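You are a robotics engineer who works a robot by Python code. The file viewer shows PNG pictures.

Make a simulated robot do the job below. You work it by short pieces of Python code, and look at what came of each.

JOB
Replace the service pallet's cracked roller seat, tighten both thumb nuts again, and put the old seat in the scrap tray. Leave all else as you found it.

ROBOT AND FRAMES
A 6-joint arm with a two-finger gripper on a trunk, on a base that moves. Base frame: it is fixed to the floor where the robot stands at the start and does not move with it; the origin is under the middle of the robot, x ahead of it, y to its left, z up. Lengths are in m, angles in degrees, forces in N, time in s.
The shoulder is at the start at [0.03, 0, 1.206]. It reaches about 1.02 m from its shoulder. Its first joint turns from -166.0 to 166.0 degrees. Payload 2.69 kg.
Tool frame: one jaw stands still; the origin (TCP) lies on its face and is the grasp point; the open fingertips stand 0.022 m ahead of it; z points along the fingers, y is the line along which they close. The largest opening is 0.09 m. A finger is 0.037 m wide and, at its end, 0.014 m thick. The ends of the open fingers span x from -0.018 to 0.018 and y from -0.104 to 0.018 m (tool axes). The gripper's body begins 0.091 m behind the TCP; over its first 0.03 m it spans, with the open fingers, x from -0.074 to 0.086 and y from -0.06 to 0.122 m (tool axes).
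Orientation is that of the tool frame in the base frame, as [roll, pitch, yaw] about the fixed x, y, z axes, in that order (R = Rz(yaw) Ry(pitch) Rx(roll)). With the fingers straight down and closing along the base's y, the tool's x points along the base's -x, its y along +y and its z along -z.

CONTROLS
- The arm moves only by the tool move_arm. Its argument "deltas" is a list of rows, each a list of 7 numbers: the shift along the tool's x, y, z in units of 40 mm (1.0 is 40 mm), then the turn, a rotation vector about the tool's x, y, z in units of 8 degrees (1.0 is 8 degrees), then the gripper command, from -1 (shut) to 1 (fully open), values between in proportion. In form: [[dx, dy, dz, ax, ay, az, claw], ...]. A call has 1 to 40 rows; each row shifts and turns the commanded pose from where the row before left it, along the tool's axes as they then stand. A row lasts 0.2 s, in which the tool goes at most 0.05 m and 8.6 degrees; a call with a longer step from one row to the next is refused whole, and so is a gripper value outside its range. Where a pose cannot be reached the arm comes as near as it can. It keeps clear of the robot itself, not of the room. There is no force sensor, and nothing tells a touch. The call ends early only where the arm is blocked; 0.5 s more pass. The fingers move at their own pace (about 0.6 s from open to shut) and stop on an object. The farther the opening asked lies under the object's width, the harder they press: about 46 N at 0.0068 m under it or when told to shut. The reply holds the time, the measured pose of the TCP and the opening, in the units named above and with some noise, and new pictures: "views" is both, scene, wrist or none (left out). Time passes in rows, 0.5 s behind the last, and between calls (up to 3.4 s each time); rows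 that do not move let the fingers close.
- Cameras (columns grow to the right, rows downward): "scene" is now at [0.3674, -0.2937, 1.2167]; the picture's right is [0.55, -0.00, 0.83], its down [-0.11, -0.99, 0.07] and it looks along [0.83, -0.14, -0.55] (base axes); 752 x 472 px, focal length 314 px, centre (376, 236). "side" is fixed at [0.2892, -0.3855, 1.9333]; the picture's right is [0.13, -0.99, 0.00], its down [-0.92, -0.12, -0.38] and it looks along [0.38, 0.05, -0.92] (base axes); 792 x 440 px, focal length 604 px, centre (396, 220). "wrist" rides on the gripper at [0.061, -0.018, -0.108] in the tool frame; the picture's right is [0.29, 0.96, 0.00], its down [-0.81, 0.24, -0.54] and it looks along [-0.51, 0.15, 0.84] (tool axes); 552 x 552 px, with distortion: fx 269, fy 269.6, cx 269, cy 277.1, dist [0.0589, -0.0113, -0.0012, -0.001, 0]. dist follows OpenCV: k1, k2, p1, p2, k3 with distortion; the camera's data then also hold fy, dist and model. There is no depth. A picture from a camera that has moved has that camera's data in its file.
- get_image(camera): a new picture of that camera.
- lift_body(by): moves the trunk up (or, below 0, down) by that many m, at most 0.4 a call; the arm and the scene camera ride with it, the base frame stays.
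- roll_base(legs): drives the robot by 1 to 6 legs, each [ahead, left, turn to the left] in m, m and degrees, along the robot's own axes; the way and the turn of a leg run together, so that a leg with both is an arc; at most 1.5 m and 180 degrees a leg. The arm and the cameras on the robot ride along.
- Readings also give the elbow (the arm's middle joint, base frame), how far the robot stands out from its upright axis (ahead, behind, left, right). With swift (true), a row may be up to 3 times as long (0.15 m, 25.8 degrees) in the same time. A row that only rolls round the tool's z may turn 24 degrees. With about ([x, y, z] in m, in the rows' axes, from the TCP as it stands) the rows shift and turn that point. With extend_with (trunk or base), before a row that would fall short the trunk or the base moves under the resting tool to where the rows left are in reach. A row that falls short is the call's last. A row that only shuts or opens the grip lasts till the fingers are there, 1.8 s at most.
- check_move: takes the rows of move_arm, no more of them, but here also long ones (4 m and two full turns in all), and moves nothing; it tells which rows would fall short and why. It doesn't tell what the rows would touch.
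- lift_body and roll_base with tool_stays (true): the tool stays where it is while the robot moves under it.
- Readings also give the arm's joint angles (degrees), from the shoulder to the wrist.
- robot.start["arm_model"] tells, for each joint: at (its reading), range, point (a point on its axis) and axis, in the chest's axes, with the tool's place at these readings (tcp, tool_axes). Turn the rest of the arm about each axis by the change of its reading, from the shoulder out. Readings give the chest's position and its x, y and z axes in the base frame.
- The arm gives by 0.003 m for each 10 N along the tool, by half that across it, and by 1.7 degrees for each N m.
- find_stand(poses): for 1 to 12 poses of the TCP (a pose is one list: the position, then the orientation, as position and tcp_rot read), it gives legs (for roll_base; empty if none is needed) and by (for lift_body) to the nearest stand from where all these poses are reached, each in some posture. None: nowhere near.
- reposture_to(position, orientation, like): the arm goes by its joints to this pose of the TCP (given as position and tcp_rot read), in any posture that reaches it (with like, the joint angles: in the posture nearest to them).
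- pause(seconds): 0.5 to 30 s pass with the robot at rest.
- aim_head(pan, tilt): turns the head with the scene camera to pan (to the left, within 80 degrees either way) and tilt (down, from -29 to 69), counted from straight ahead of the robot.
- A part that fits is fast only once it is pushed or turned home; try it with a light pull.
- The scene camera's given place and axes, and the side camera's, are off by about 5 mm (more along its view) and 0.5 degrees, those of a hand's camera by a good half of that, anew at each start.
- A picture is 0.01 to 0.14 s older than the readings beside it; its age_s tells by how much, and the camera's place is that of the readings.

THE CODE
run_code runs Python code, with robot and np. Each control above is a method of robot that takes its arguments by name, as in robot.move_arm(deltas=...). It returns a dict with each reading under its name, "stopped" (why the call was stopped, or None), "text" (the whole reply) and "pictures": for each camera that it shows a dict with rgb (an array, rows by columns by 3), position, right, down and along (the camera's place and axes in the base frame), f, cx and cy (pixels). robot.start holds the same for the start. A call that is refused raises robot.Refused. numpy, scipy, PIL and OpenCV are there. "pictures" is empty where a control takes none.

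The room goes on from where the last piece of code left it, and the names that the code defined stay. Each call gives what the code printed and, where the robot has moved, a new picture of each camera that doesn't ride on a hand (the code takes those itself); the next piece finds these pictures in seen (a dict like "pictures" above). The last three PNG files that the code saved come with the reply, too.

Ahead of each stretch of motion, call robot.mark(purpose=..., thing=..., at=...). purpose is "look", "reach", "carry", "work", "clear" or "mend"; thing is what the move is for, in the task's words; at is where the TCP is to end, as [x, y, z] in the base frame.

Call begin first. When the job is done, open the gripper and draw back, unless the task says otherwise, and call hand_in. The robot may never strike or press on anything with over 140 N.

Request:
begin()

```text
The code runs in /workdir/runs/start0.
time_s: 0.0
position: [0.2873, -0.3958, 1.1073]
tcp_rot: [179.9, -0.1, -180.0]
finger_gap: 0.0901
joint angles: [57.0, 19.2, 0.0, 114.5, 0.0, 46.3, -57.0]
elbow: [0.1234, -0.1443, 1.5784]
trunk travel left (down, up): [-0.275, 0.265]
robot x, y, heading: [0.0021, 0.0016, -0.0]
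stands out: [0.381, 0.27, 0.27, 0.503]
chest position: [0.002, -0.0022, 1.2061]
chest axes: [[1.0, 0.0, -0.0016], [0.0, 1.0, 0.0019], [0.0016, -0.0019, 1.0]]
head pan, tilt: [-56.5, 7.9]
at 0 s; pictures: scene, side
```

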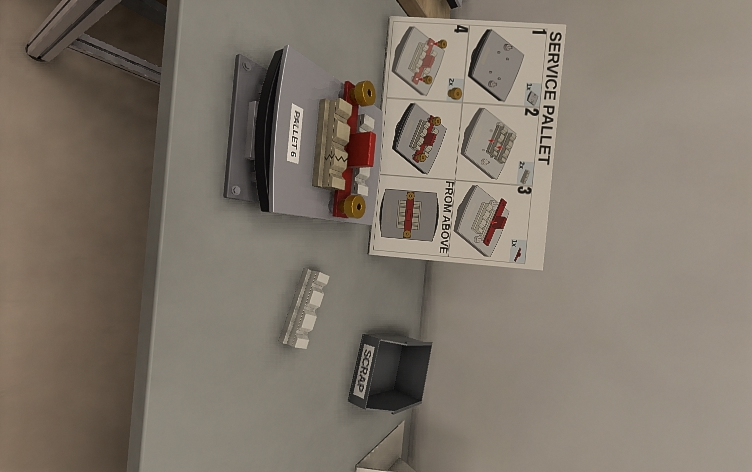

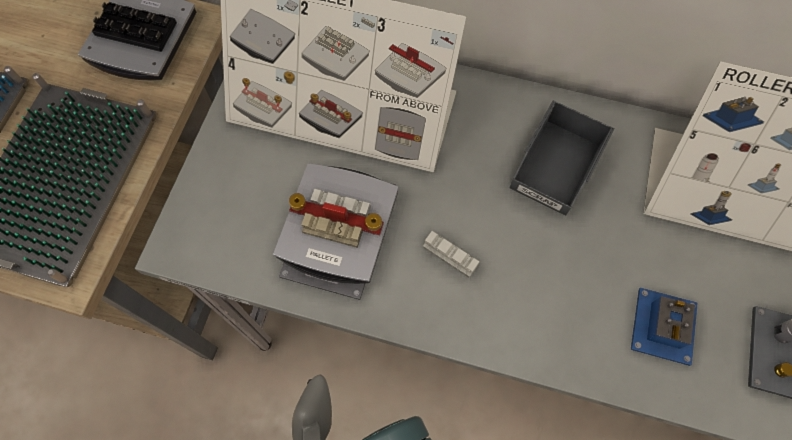

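```python
from PIL import Image
import cv2
print(robot.start.keys())
print(robot.start['text'])
print(robot.start['arm_model'])
P=robot.start['pictures']
for k,v in P.items():
    print(k,{a:(b if a!='rgb' else b.shape) for a,b in v.items()})
def crop(img,box,s,name,rot=0):
    im=Image.fromarray(img).crop(box)
    im=im.resize((int(im.width*s),int(im.height*s)),Image.BICUBIC)
    if rot: im=im.rotate(rot,expand=True)
    im.save(name)
crop(P['scene']['rgb'],(360,0,580,280),5,'a.png',90)
crop(P['scene']['rgb'],(210,30,400,240),6,'b.png',90)
crop(P['side']['rgb'],(260,150,500,310),5,'c.png')
```

```text
dict_keys(['stopped', 'text', 'time_s', 'position', 'tcp_rot', 'finger_gap', 'joint angles', 'elbow', 'trunk travel left (down, up)', 'robot x, y, heading', 'stands out', 'chest position', 'chest axes', 'head pan, tilt', 'pictures', 'arm_model'])
time_s: 0.0
position: [0.2873, -0.3958, 1.1073]
tcp_rot: [179.9, -0.1, -180.0]
finger_gap: 0.0901
joint angles: [57.0, 19.2, 0.0, 114.5, 0.0, 46.3, -57.0]
elbow: [0.1234, -0.1443, 1.5784]
trunk travel left (down, up): [-0.275, 0.265]
robot x, y, heading: [0.0021, 0.0016, -0.0]
stands out: [0.381, 0.27, 0.27, 0.503]
chest position: [0.002, -0.0022, 1.2061]
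chest axes: [[1.0, 0.0, -0.0016], [0.0, 1.0, 0.0019], [0.0016, -0.0019, 1.0]]
head pan, tilt: [-56.5, 7.9]
{'at': [57.02, 19.18, 0.0, 114.48, 0.0, 46.27, -57.02], 'range': [[-164.0, 164.0], [-84.0, 118.0], [0.0, 0.0], [2.0, 147.0], [-164.0, 164.0], [-115.0, 115.0], [-172.0, 172.0]], 'point': [[0.0283, 0.002, -0.1724], [0.028, 0.0023, 0.0007], [0.0496, -0.031, 0.1157], [0.1203, -0.1401, 0.3712], [0.1824, -0.2358, 0.3174], [0.283, -0.3907, 0.1421], [0.2831, -0.3909, 0.0721]], 'axis': [[0.0016, -0.0019, -1.0], [0.8389, 0.5443, 0.0003], [0.0, 0.0, 0.0], [0.8389, 0.5443, 0.0003], [0.3949, -0.6082, -0.6886], [0.8388, 0.5444, 0.0003], [0.0022, -0.0029, -1.0]], 'slides': [False, False, False, False, False, False, False], 'tcp': [0.2835, -0.3914, -0.0959], 'tool_axes': [[-1.0, -0.0001, -0.0022], [0.0, 1.0, -0.0029], [0.0022, -0.0029, -1.0]]}
scene {'position': array([ 0.3674, -0.2937,  1.2167]), 'right': array([ 5.525e-01, -7.000e-04,  8.335e-01]), 'down': array([-0.1139, -0.9907,  0.0747]), 'along': array([ 0.8257, -0.1362, -0.5475]), 'f': 314.3, 'cx': 376.0, 'cy': 236.0, 'age_s': 0.025, 'rgb': (472, 752, 3)}
wrist {'position': array([ 0.2257, -0.4149,  1.214 ]), 'right': array([-0.2888,  0.9574,  0.0018]), 'down': array([0.8082, 0.2428, 0.5366]), 'along': array([ 0.5133,  0.1564, -0.8438]), 'f': 269.0, 'cx': 269.0, 'cy': 277.1, 'fy': 269.6, 'dist': array([ 0.0589, -0.0113, -0.0012, -0.001 ,  0.    ]), 'model': 'radial', 'age_s': 0.018, 'rgb': (552, 552, 3)}
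side {'position': array([ 0.2892, -0.3855,  1.9333]), 'right': array([ 0.1284, -0.9917,  0.    ]), 'down': array([-0.9166, -0.1187, -0.3818]), 'along': array([ 0.3786,  0.049 , -0.9242]), 'f': 604.4, 'cx': 396.0, 'cy': 220.0, 'age_s': 0.056, 'rgb': (440, 792, 3)}
at 0 s; pictures: a.png, b.png, c.png
```

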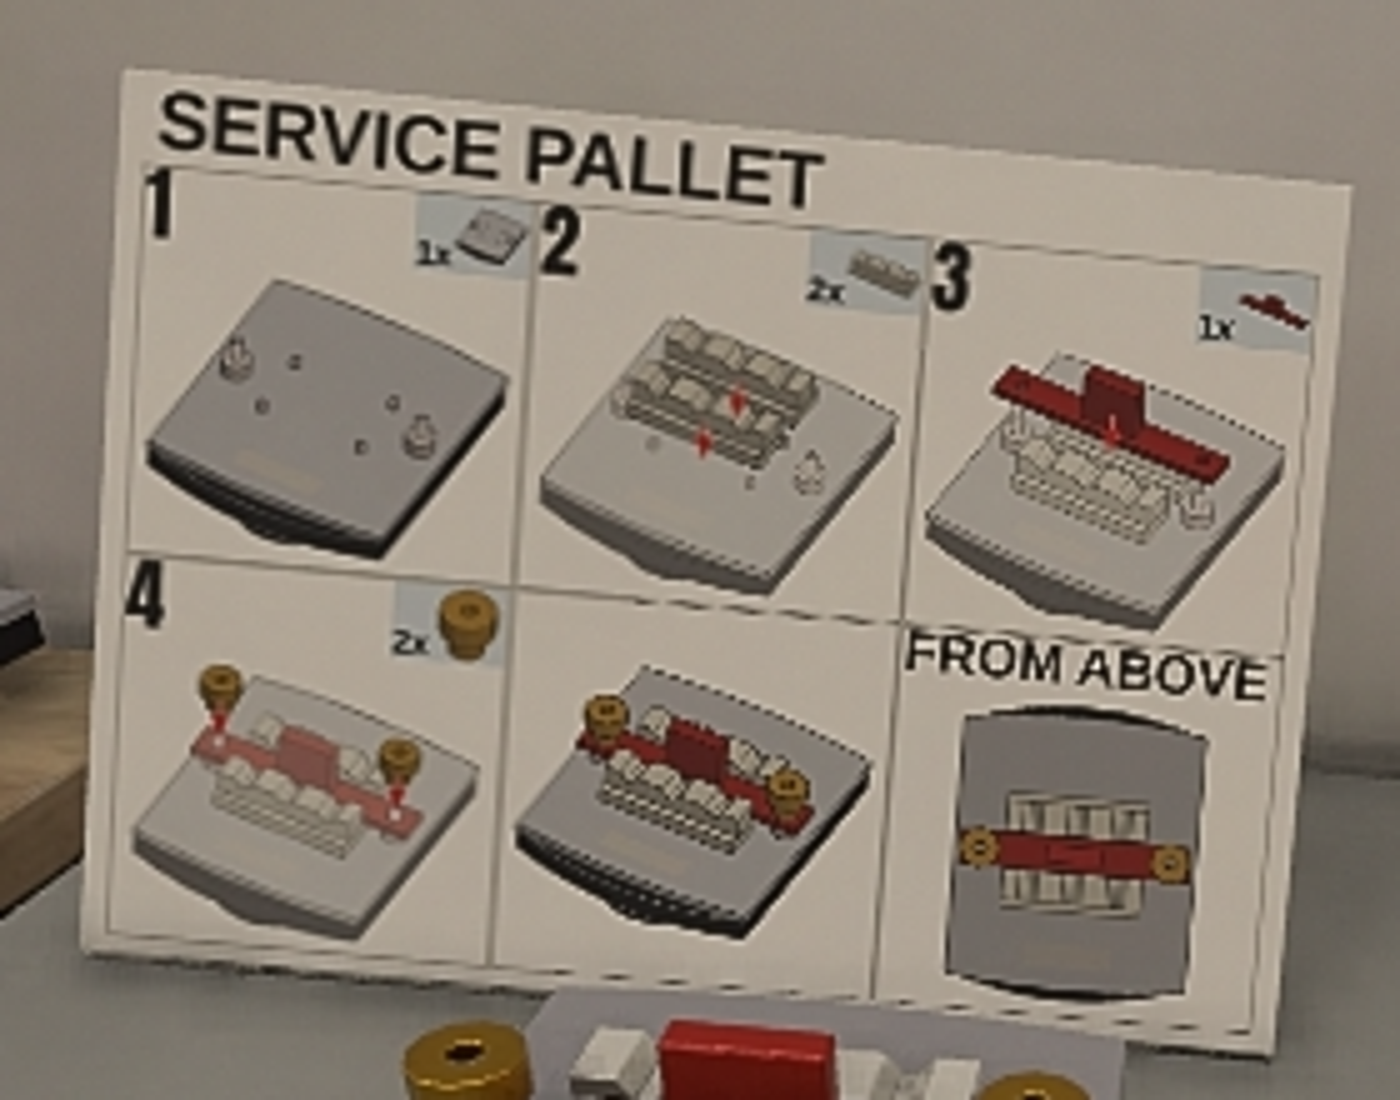

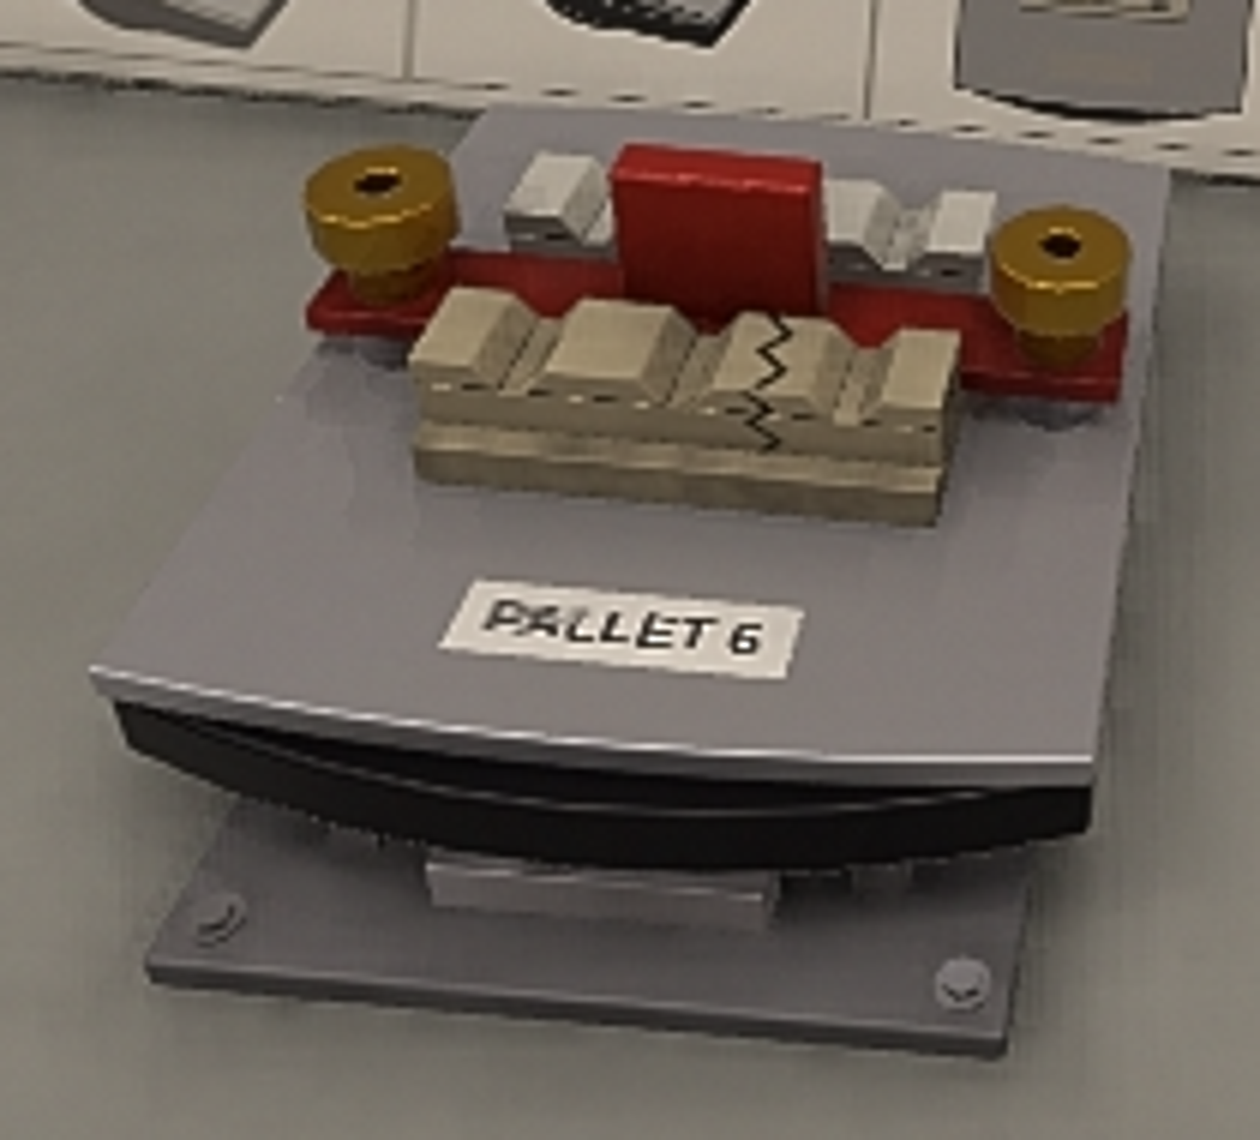

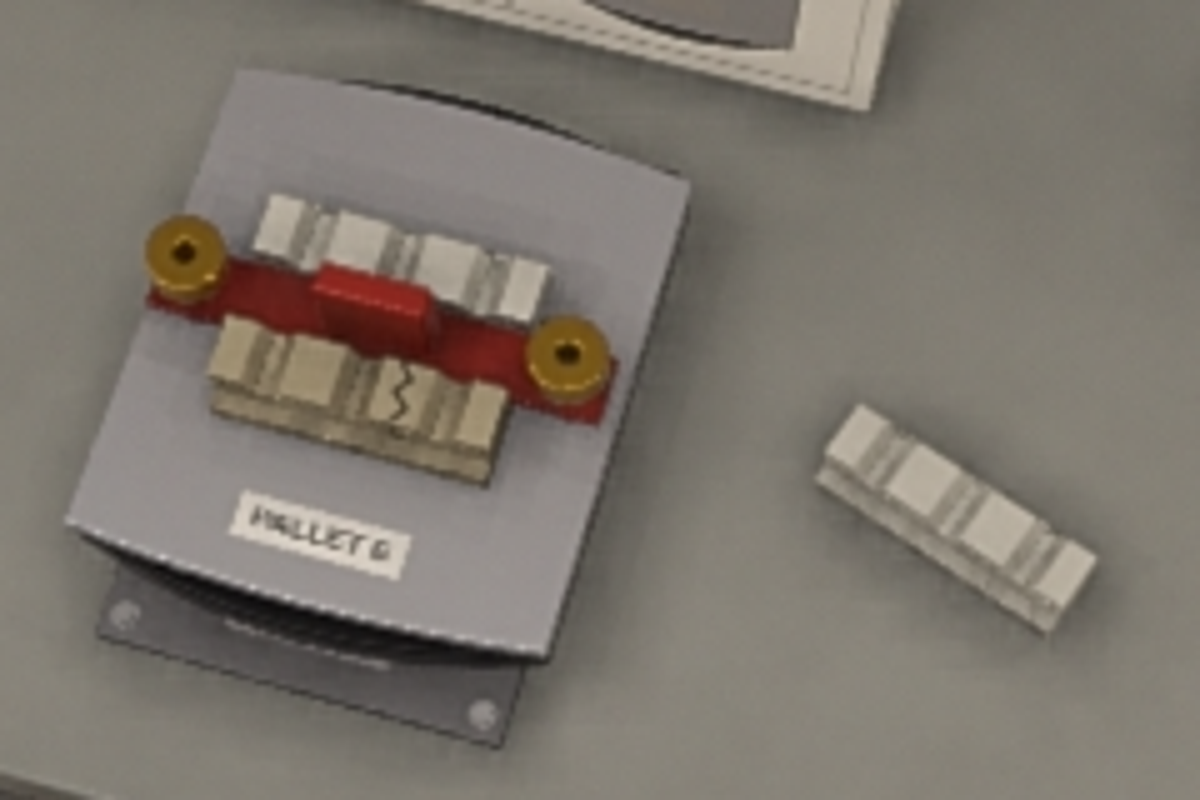

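```python
def grab(cam,n=1):
    ims=[]
    for i in range(n):
        r=robot.get_image(camera=cam)
        p=r['pictures'][cam]; ims.append(p['rgb'].astype(float))
    p=dict(p); p['rgb']=np.clip(np.mean(ims,0)+.5,0,255).astype(np.uint8)
    return p
S0=grab('scene',8); D0=grab('side',8); W0=grab('wrist',4)
print(r if 0 else '', {a:b for a,b in S0.items() if a!='rgb'})
Image.fromarray(W0['rgb']).resize((1104,1104),Image.BICUBIC).save('a.png')
crop(S0['rgb'],(260,250,340,365),10,'b.png',90)
crop(S0['rgb'],(295,65,395,235),8,'c.png',90)
print(robot.get_image(camera='side')['text'])
```

```text
{'position': array([ 0.3674, -0.2937,  1.2167]), 'right': array([ 5.525e-01, -7.000e-04,  8.335e-01]), 'down': array([-0.1139, -0.9907,  0.0747]), 'along': array([ 0.8257, -0.1362, -0.5475]), 'f': 314.3, 'cx': 376.0, 'cy': 236.0, 'age_s': 0.025}
taken
at 0 s; pictures: a.png, b.png, c.png
```

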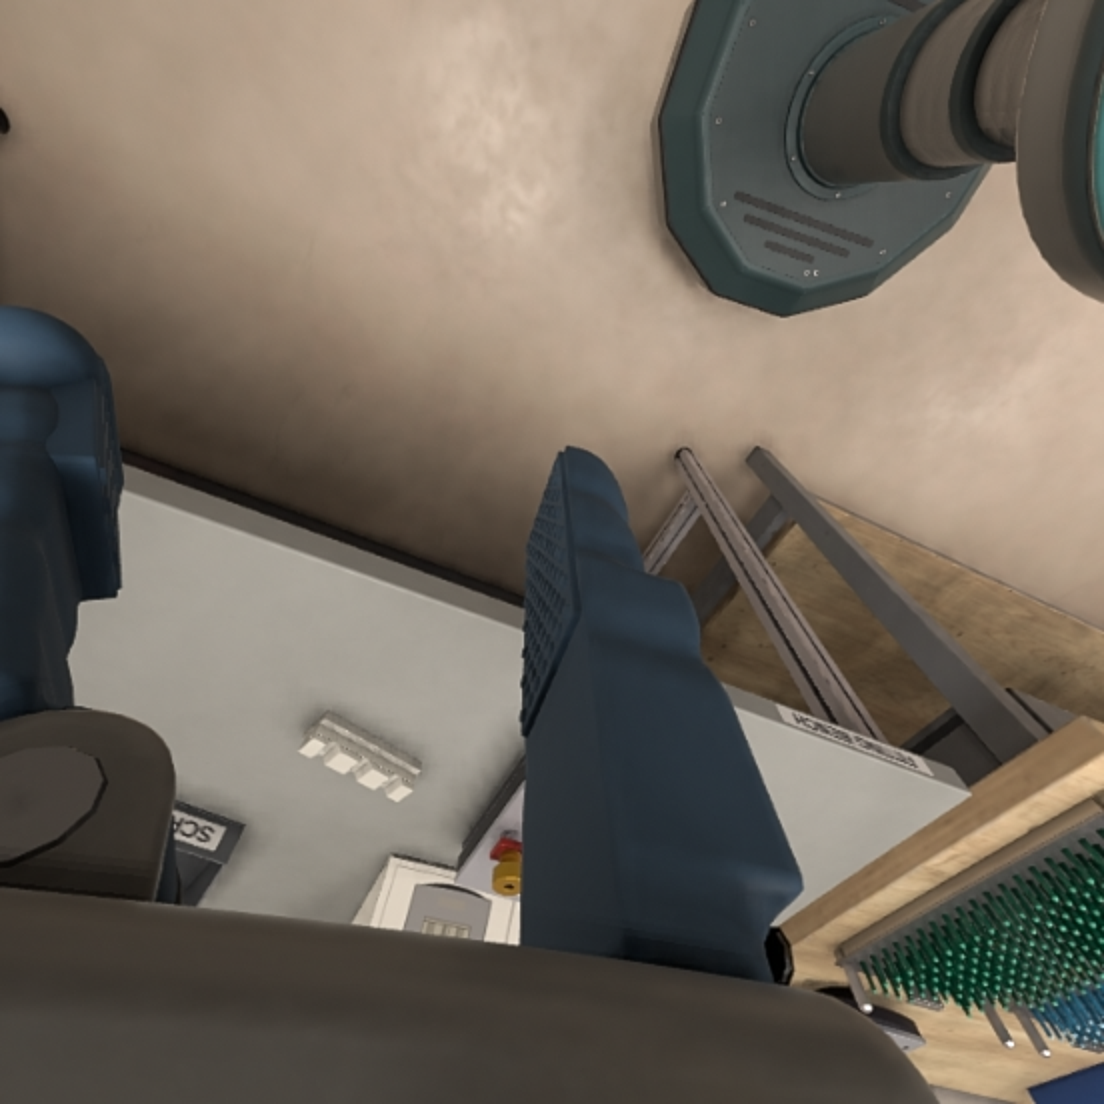

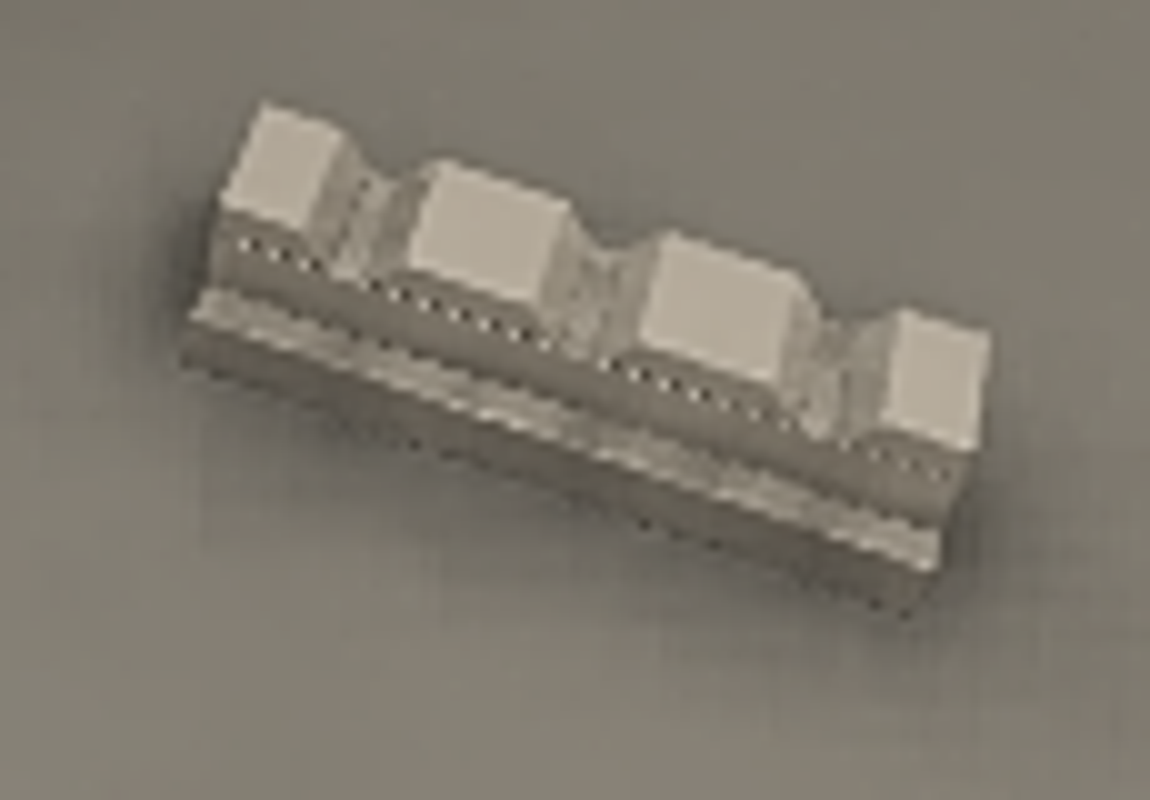

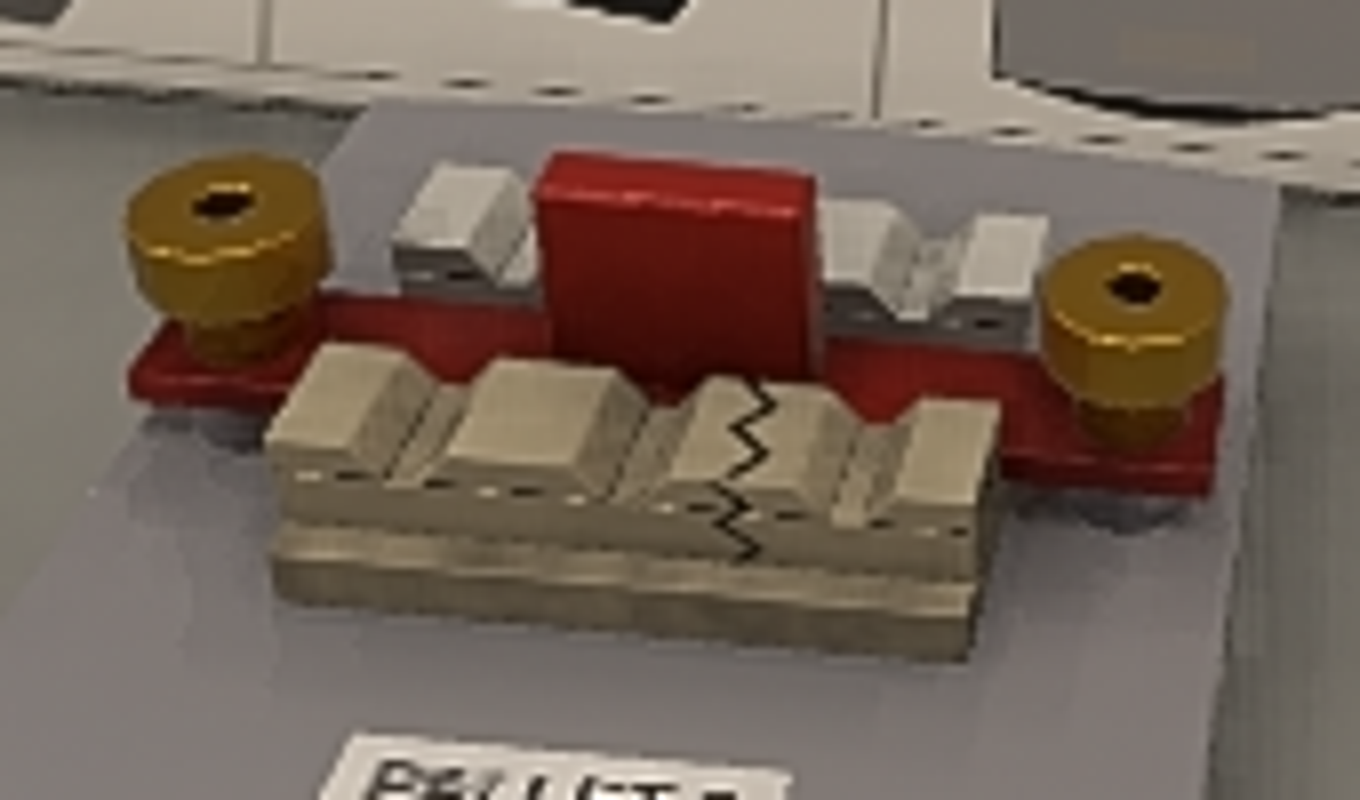

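```python
from scipy.spatial.transform import Rotation as Rot
from scipy.optimize import least_squares
np.set_printoptions(precision=4,suppress=True,linewidth=150)
def ray(p,uv):
    u,v=uv
    if 'dist' in p:
        K=np.array([[p['f'],0,p['cx']],[0,p['fy'],p['cy']],[0,0,1]])
        x,y=cv2.undistortPointsIter(np.array([[[u,v]]],float),K,np.array(p['dist']),None,None,(3,50,1e-9))[0,0]
    else:
        x,y=(u-p['cx'])/p['f'],(v-p['cy'])/p['f']
    d=p['along']+x*p['right']+y*p['down']
    return np.array(p['position']),d/np.linalg.norm(d)
def proj(p,X):
    X=np.atleast_2d(X)-p['position']
    c=np.stack([X@p['right'],X@p['down'],X@p['along']],1)
    x,y=c[:,0]/c[:,2],c[:,1]/c[:,2]
    if 'dist' in p:
        k1,k2,p1,p2,k3=p['dist']; r2=x*x+y*y; k=1+k1*r2+k2*r2**2+k3*r2**3
        x,y=x*k+2*p1*x*y+p2*(r2+2*x*x), y*k+p1*(r2+2*y*y)+2*p2*x*y
    return np.stack([p['cx']+p['f']*x,p['cy']+p.get('fy',p['f'])*y],1).squeeze()
def tri(*obs):
    A=np.zeros((3,3));b=np.zeros(3);R=[]
    for p,uv in obs:
        o,d=ray(p,uv);M=np.eye(3)-np.outer(d,d);A+=M;b+=M@o;R.append((o,M))
    X=np.linalg.solve(A,b)
    return X,np.array([np.linalg.norm(M@(X-o)) for o,M in R])
def onz(p,uv,z):
    o,d=ray(p,uv);return o+d*(z-o[2])/d[2]
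sc=lambda X,Y:(295+(800-Y)/8,65+X/8)
sb=lambda X,Y:(260+(800-Y)/10,250+X/10)
s6=lambda X,Y:(210+(1140-Y)/6,30+X/6)
sd=lambda X,Y:(260+X/5,150+Y/5)
pts={'nutL':(sc(222,204),sd(184,252)),'nutR':(sc(1133,288),sd(568,353)),
'fin_nl':(sc(535,192),sd(312,287)),'fin_nr':(sc(808,213),sd(424,313)),'fin_fl':(sc(555,152),sd(322,264)),'fin_fr':(sc(815,175),sd(432,290)),
'old_nl':(sc(265,438),sd(208,374)),'old_fr':(sc(1000,402),sd(508,388)),'old_fl':(sc(325,343),sd(227,314)),'old_bot_nr':(sc(968,661),sd(488,487)),'old_bot_nl':(sc(277,598),sd(210,413)),
'bar_nr_bot':(sc(1208,497),sd(600,425)),
'plate_nl':(s6(90,668),sd(65,521)),'plate_nr':(s6(1094,762),sd(549,655)),'plate_fr':(s6(1170,172),sd(691,181)),'plate_fl':(s6(487,105),sd(238,68)),
'base_nl':(s6(147,965),sd(97,632)),'base_nr':(s6(1005,1040),sd(502,742)),
'new_fl':(sb(265,102),sd(861,403)),'new_fr':(sb(992,333),sd(1099,556)),'new_nl':(sb(220,197),sd(824,451)),'new_nr':(sb(975,450),sd(1062,606)),'new_bot_nr':(sb(915,620),sd(1047,634)),'new_bot_nl':(sb(182,365),sd(816,482))}
T={}
for k,(a,b) in pts.items():
    T[k],e=tri((S0,a),(D0,b));print(k,T[k],e)
print(tri((S0,sc(1133,288)),(W0,(508/2-.5,886/2-.5))))
crop(D0['rgb'],(490,85,640,230),7,'a.png')
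crop(S0['rgb'],(335,320,445,425),9,'b.png',90)
```

```text
nutL [ 0.6899 -0.1695  0.9933] [0.0064 0.0064]
nutR [ 0.6657 -0.3043  0.9965] [0.0056 0.0056]
fin_nl [ 0.6768 -0.2176  1.005 ] [0.0065 0.0065]
fin_nr [ 0.671  -0.2566  1.0059] [0.0066 0.0066]
fin_fl [ 0.6848 -0.2195  1.0067] [0.0063 0.0063]
fin_fr [ 0.6792 -0.2575  1.0068] [0.0061 0.0061]
old_nl [ 0.6517 -0.1829  0.98  ] [0.0061 0.0061]
old_fr [ 0.6563 -0.2849  0.9828] [0.0057 0.0057]
old_fl [ 0.6746 -0.1854  0.9791] [0.0065 0.0065]
old_bot_nr [ 0.6288 -0.2806  0.9582] [0.0055 0.0055]
old_bot_nl [ 0.6474 -0.1809  0.9536] [0.0065 0.0065]
bar_nr_bot [ 0.6519 -0.3159  0.9682] [0.0053 0.0053]
plate_nl [ 0.6043 -0.1375  0.9505] [0.0062 0.0062]
plate_nr [ 0.5709 -0.3088  0.9615] [0.0042 0.0042]
plate_fr [ 0.754  -0.3352  0.9541] [0.0063 0.0063]
plate_fl [ 0.7809 -0.1662  0.9542] [0.0067 0.0067]
base_nl [ 0.5803 -0.1442  0.9013] [0.0058 0.0058]
base_nr [ 0.5508 -0.2939  0.9171] [0.0046 0.0046]
new_fl [ 0.6844 -0.4032  0.9328] [0.0049 0.0049]
new_fr [ 0.6376 -0.4898  0.9332] [0.004 0.004]
new_nl [ 0.6638 -0.3921  0.935 ] [0.0049 0.0049]
new_nr [ 0.6173 -0.4783  0.9346] [0.004 0.004]
new_bot_nr [ 0.615  -0.4767  0.9069] [0.0045 0.0045]
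new_bot_nl [ 0.6626 -0.3907  0.9054] [0.005 0.005]
(array([ 0.668 , -0.3085,  0.9902]), array([0.0029, 0.0029]))
at 0 s; pictures: a.png, b.png
```

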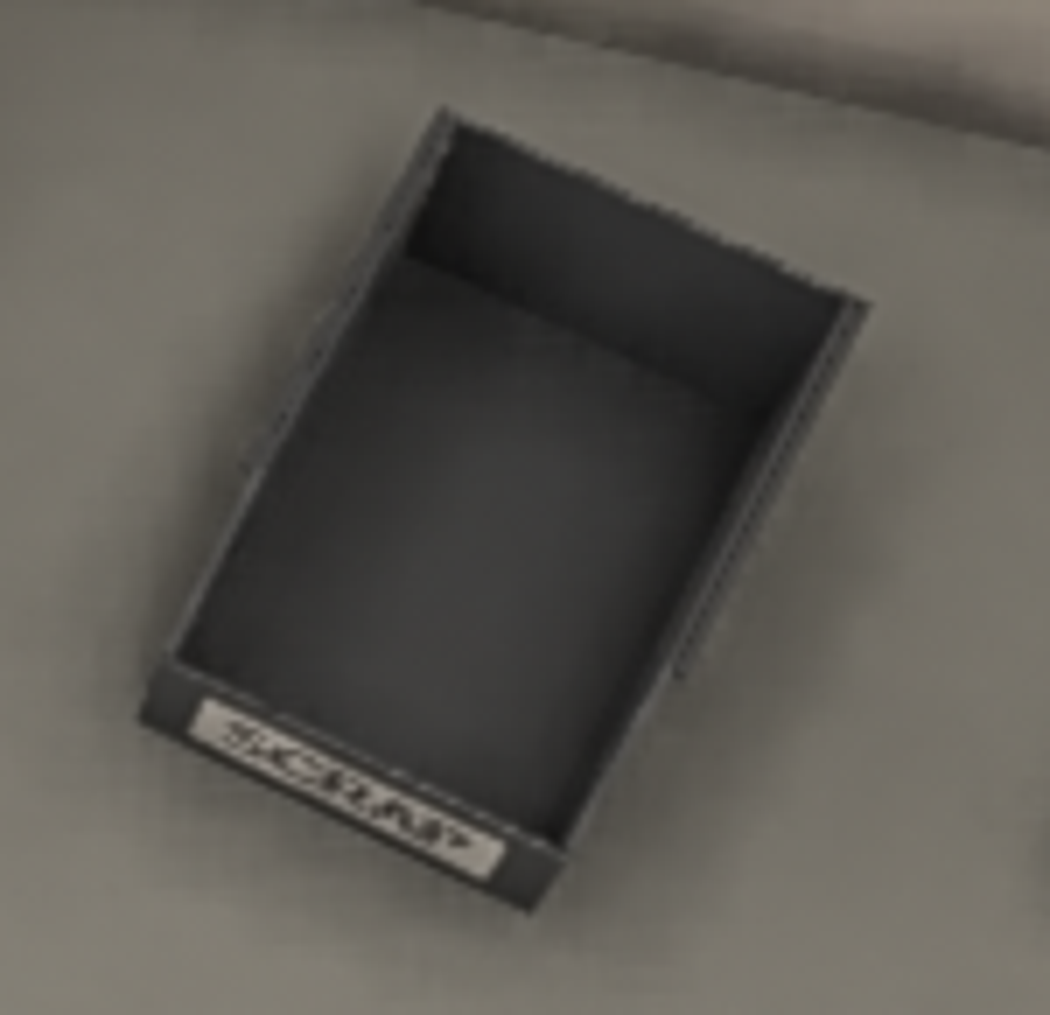

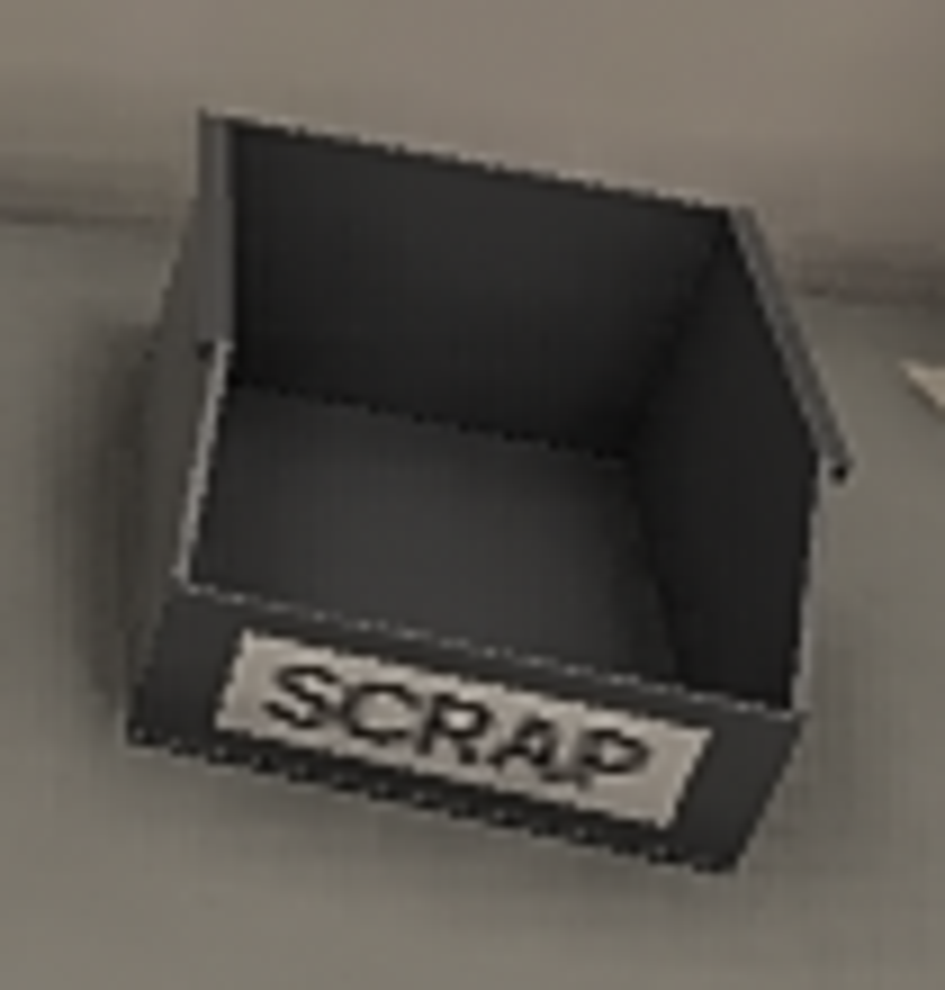

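```python
crop(D0['rgb'],(260,350,460,440),6,'a.png')
sd2=lambda X,Y:(490+X/7,85+Y/7); s9=lambda X,Y:(335+(990-Y)/9,320+X/9)
s5=lambda X,Y:(360+(1100-Y)/5,X/5)
pts={'tray_fl_top':(s9(205,112),sd2(440,105)),'tray_fr_top':(s9(748,210),sd2(872,303)),'tray_nl_top':(s9(180,578),sd2(165,655)),'tray_nr_top':(s9(805,713),sd2(570,855)),
'tray_nl_bot':(s9(128,742),sd2(138,718)),'tray_nr_bot':(s9(733,872),sd2(530,912)),'tray_r_knee':(s9(848,470),sd2(685,680)),
'card_br':(s5(1273,1055),(434,171.5)),'card_bl':(s5(82,950),(224,122)),'card_tr':(s5(1352,187),(466,16))}
for k,(a,b) in pts.items():
    T[k],e=tri((S0,a),(D0,b));print(k,T[k],e)
print('edge',[onz(D0,p,0.905) for p in [(136,269),(400,340),(760,438)]])
print('edge',[onz(S0,p,0.905) for p in [(178,0),(160,240),(140,470)]])
print('card tl',onz(S0,s5(122,68),T['card_tr'][2]))
for nm,ps in {'pallet':[[0.69,-0.17,1.01,180,0,170],[0.666,-0.304,1.1,180,0,170]],'new':[[0.65,-0.44,0.93,180,0,150]],
 'all':[[0.69,-0.17,1.01,180,0,170],[0.666,-0.304,1.1,180,0,170],[0.65,-0.44,0.93,180,0,150],[0.80,-0.63,0.95,180,0,150],[0.80,-0.63,1.05,180,0,150]]}.items():
    print(nm,robot.find_stand(poses=ps)['text'])
```

```text
tray_fl_top [ 0.9576 -0.6006  0.9718] [0.0072 0.0072]
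tray_fr_top [ 0.9117 -0.7135  0.9705] [0.0057 0.0057]
tray_nl_top [ 0.8    -0.5395  0.9427] [0.0055 0.0055]
tray_nr_top [ 0.7568 -0.6444  0.9412] [0.0048 0.0048]
tray_nl_bot [ 0.8002 -0.5392  0.904 ] [0.0055 0.0055]
tray_nr_bot [ 0.756  -0.6436  0.905 ] [0.005 0.005]
tray_r_knee [ 0.7952 -0.665   0.9703] [0.0049 0.0049]
card_br [ 0.8147 -0.3956  0.9078] [0.0061 0.0061]
card_bl [0.878  0.0231 0.9058] [0.0099 0.0099]
card_tr [ 0.9647 -0.418   1.1656] [0.0079 0.0079]
edge [array([0.5573, 0.1162, 0.905 ]), array([ 0.4923, -0.3661,  0.905 ]), array([ 0.4106, -0.9579,  0.905 ])]
edge [array([ 0.5229, -0.1258,  0.905 ]), array([ 0.4912, -0.335 ,  0.905 ]), array([ 0.4583, -0.5372,  0.905 ])]
card tl [ 1.0487 -0.0016  1.1656]
pallet legs: [[0.075, -0.075, 0.0]]
by: 0.0
new legs: [[0.15, -0.075, 0.0]]
by: 0.0
all legs: [[0.3, -0.225, 0.0]]
by: 0.0
at 0 s; pictures: scene, side, a.png
```

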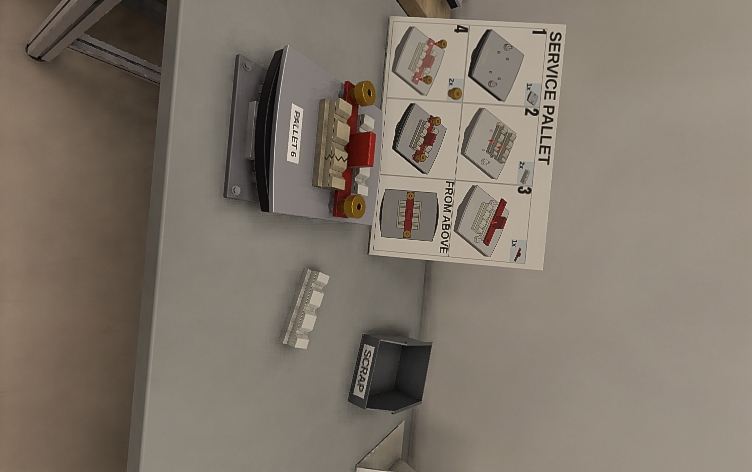

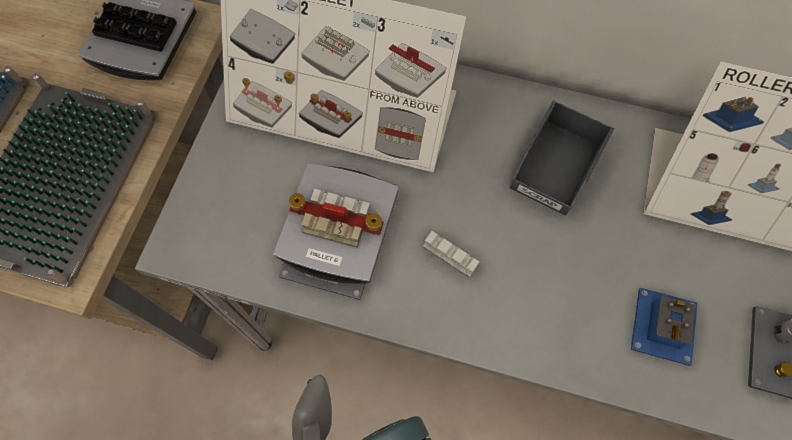

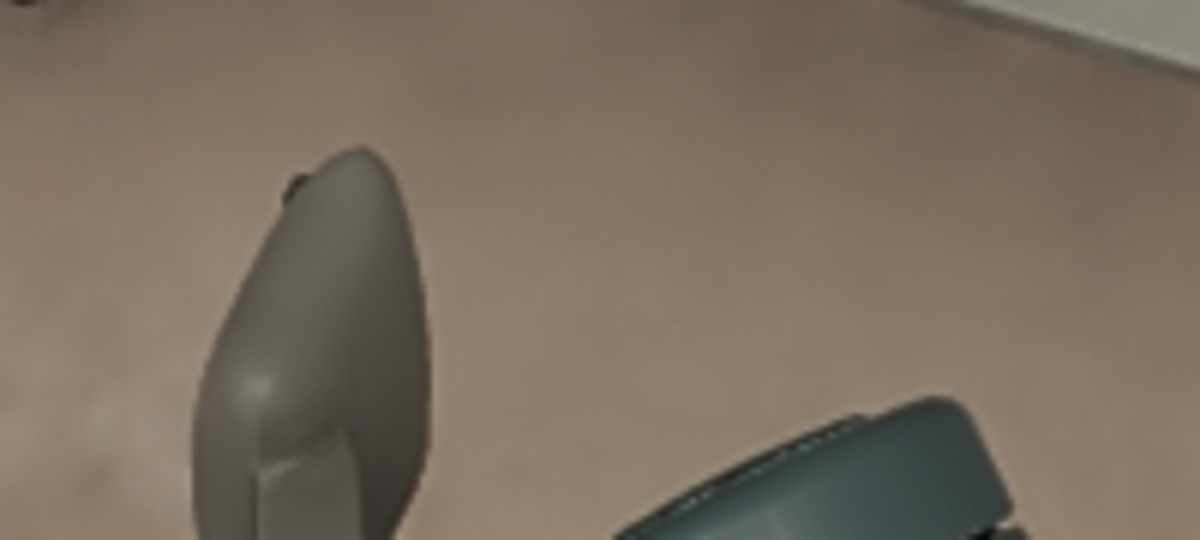

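```python
for rows in ([[0,1,0,0,0,0,1]]*5, [[-1,0,0,0,0,0,1]]*10, [[-0.7,0.7,0,0,0,0,1]]*14, [[0,0,0,0,0,3,1]]*14, [[0,0,0,0,0,-3,1]]*14):
    r=robot.check_move(deltas=rows); print(rows[0],r['text'],'\n',{k:v for k,v in r.items() if k not in('text','pictures')},'\n')
print([m for m in dir(robot) if not m.startswith('_')])
```

```text
[0, 1, 0, 0, 0, 0, 1] every row is in reach 
 {'stopped': None, 'every row is in reach': ''} 

[-1, 0, 0, 0, 0, 0, 1] every row is in reach 
 {'stopped': None, 'every row is in reach': ''} 

[-0.7, 0.7, 0, 0, 0, 0, 1] every row is in reach 
 {'stopped': None, 'every row is in reach': ''} 

[0, 0, 0, 0, 0, 3, 1] would fall short: row 10, 11, 12, 13, 14 (row 10: joint 6 at its end (1 is at the shoulder); short by 0.003 m and 9.0 degrees; another posture of the arm reaches the last pose; with extend_with the robot looks for a place from which the rows are in reach) 
 {'stopped': None, 'would fall short': 'row 10, 11, 12, 13, 14 (row 10: joint 6 at its end (1 is at the shoulder); short by 0.003 m and 9.0 degrees; another posture of the arm reaches the last pose; with extend_with the robot looks for a place from which the rows are in reach)'} 

[0, 0, 0, 0, 0, -3, 1] would fall short: row 5, 6, 7, 8, 9, 10, 11, 12, 13 (row 5: joint 6 at its end (1 is at the shoulder); short by 0.001 m and 4.0 degrees; another posture of the arm reaches the last pose; with extend_with the robot looks for a place from which the rows are in reach) 
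 {'stopped': None, 'would fall short': 'row 5, 6, 7, 8, 9, 10, 11, 12, 13 (row 5: joint 6 at its end (1 is at the shoulder); short by 0.001 m and 4.0 degrees; another posture of the arm reaches the last pose; with extend_with the robot looks for a place from which the rows are in reach)'} 

['Refused', 'start']
at 0 s; pictures: scene, side
```

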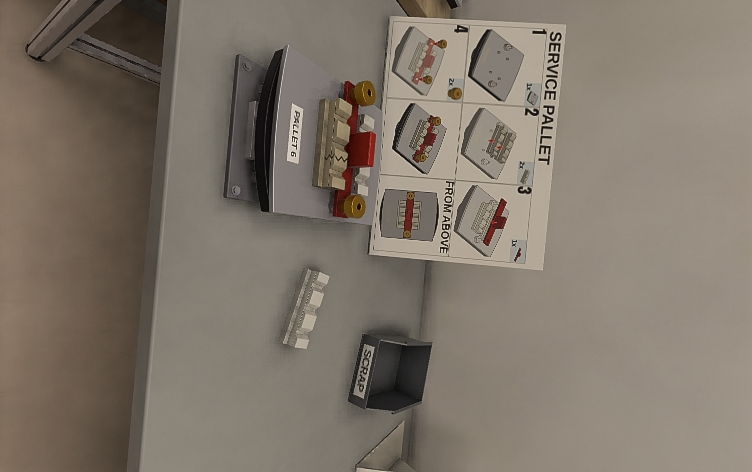

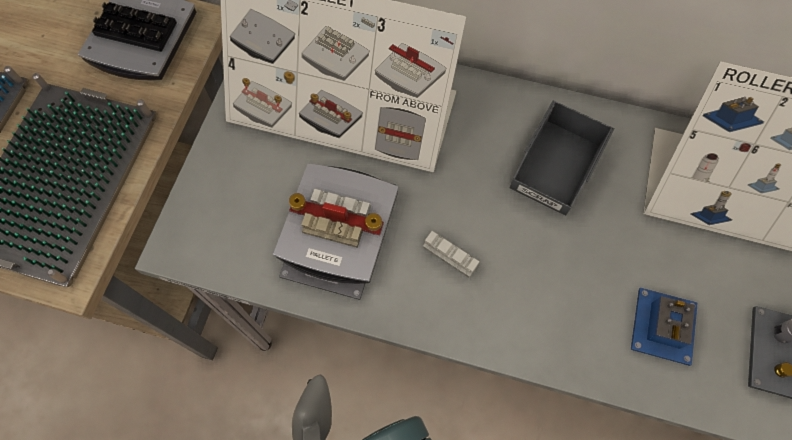

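```python
robot.mark(purpose='reach',thing='service pallet',at=[0.477,-0.746,1.107])
r=robot.roll_base(legs=[[0.185,-0.35,0]])
print(r['text'])
print({a:b for a,b in r['pictures']['scene'].items() if a!='rgb'})
```

```text
time_s: 2.8
position: [0.4783, -0.7465, 1.1072]
tcp_rot: [180.0, -0.1, -179.8]
finger_gap: 0.0901
joint angles: [57.0, 19.3, 0.0, 114.4, 0.0, 46.4, -57.0]
elbow: [0.3124, -0.4931, 1.575]
trunk travel left (down, up): [-0.275, 0.265]
robot x, y, heading: [0.1901, -0.3546, -0.0]
stands out: [0.381, 0.27, 0.27, 0.503]
chest position: [0.1906, -0.3539, 1.2054]
chest axes: [[1.0, 0.0032, -0.0017], [-0.0032, 1.0, 0.0021], [0.0017, -0.0021, 1.0]]
head pan, tilt: [-56.5, 7.9]
{'position': array([ 0.5573, -0.6441,  1.2165]), 'right': array([ 0.5537, -0.0004,  0.8327]), 'down': array([-0.1107, -0.9912,  0.0731]), 'along': array([ 0.8253, -0.1327, -0.5488]), 'f': 314.3, 'cx': 376.0, 'cy': 236.0, 'age_s': 0.037}
at 3 s; pictures: scene, side
```

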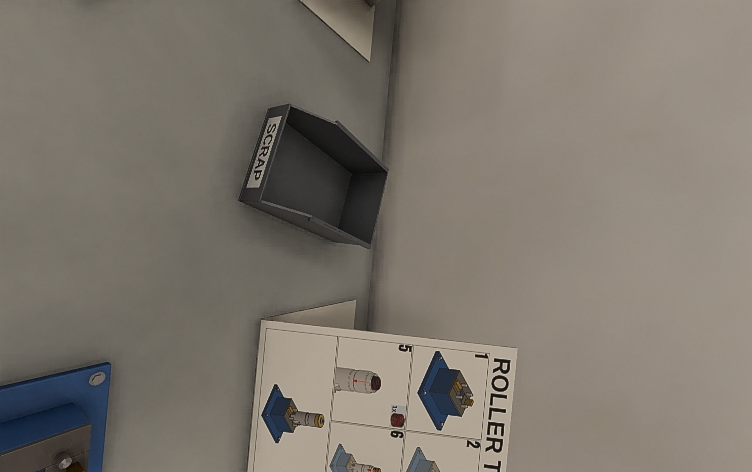

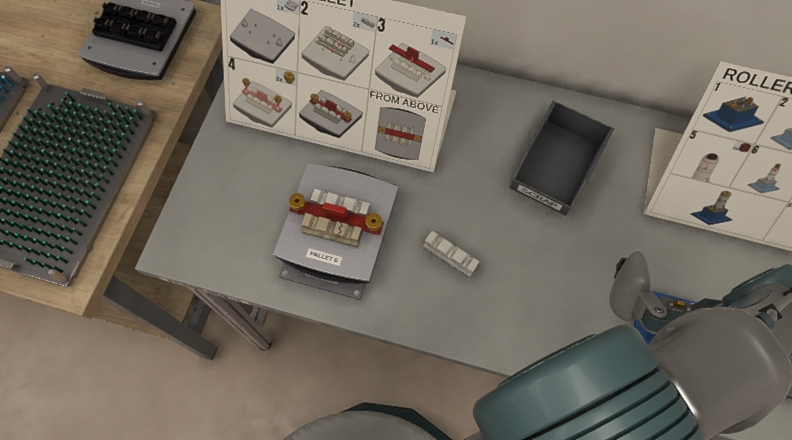

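```python
D1=grab('side',4); W1=grab('wrist',2); S1=grab('scene',4)
crop(D1['rgb'],(560,220,792,440),5,'a.png')
Image.fromarray(W1['rgb']).resize((1104,1104),Image.BICUBIC).save('b.png')
print(proj(D1,S1['position']),proj(D1,W1['position']),proj(D1,r['position']))
```

```text
[630.0037 267.166 ] [737.0189 396.6737] [678.6725 356.7404]
at 3 s; pictures: a.png, b.png
```

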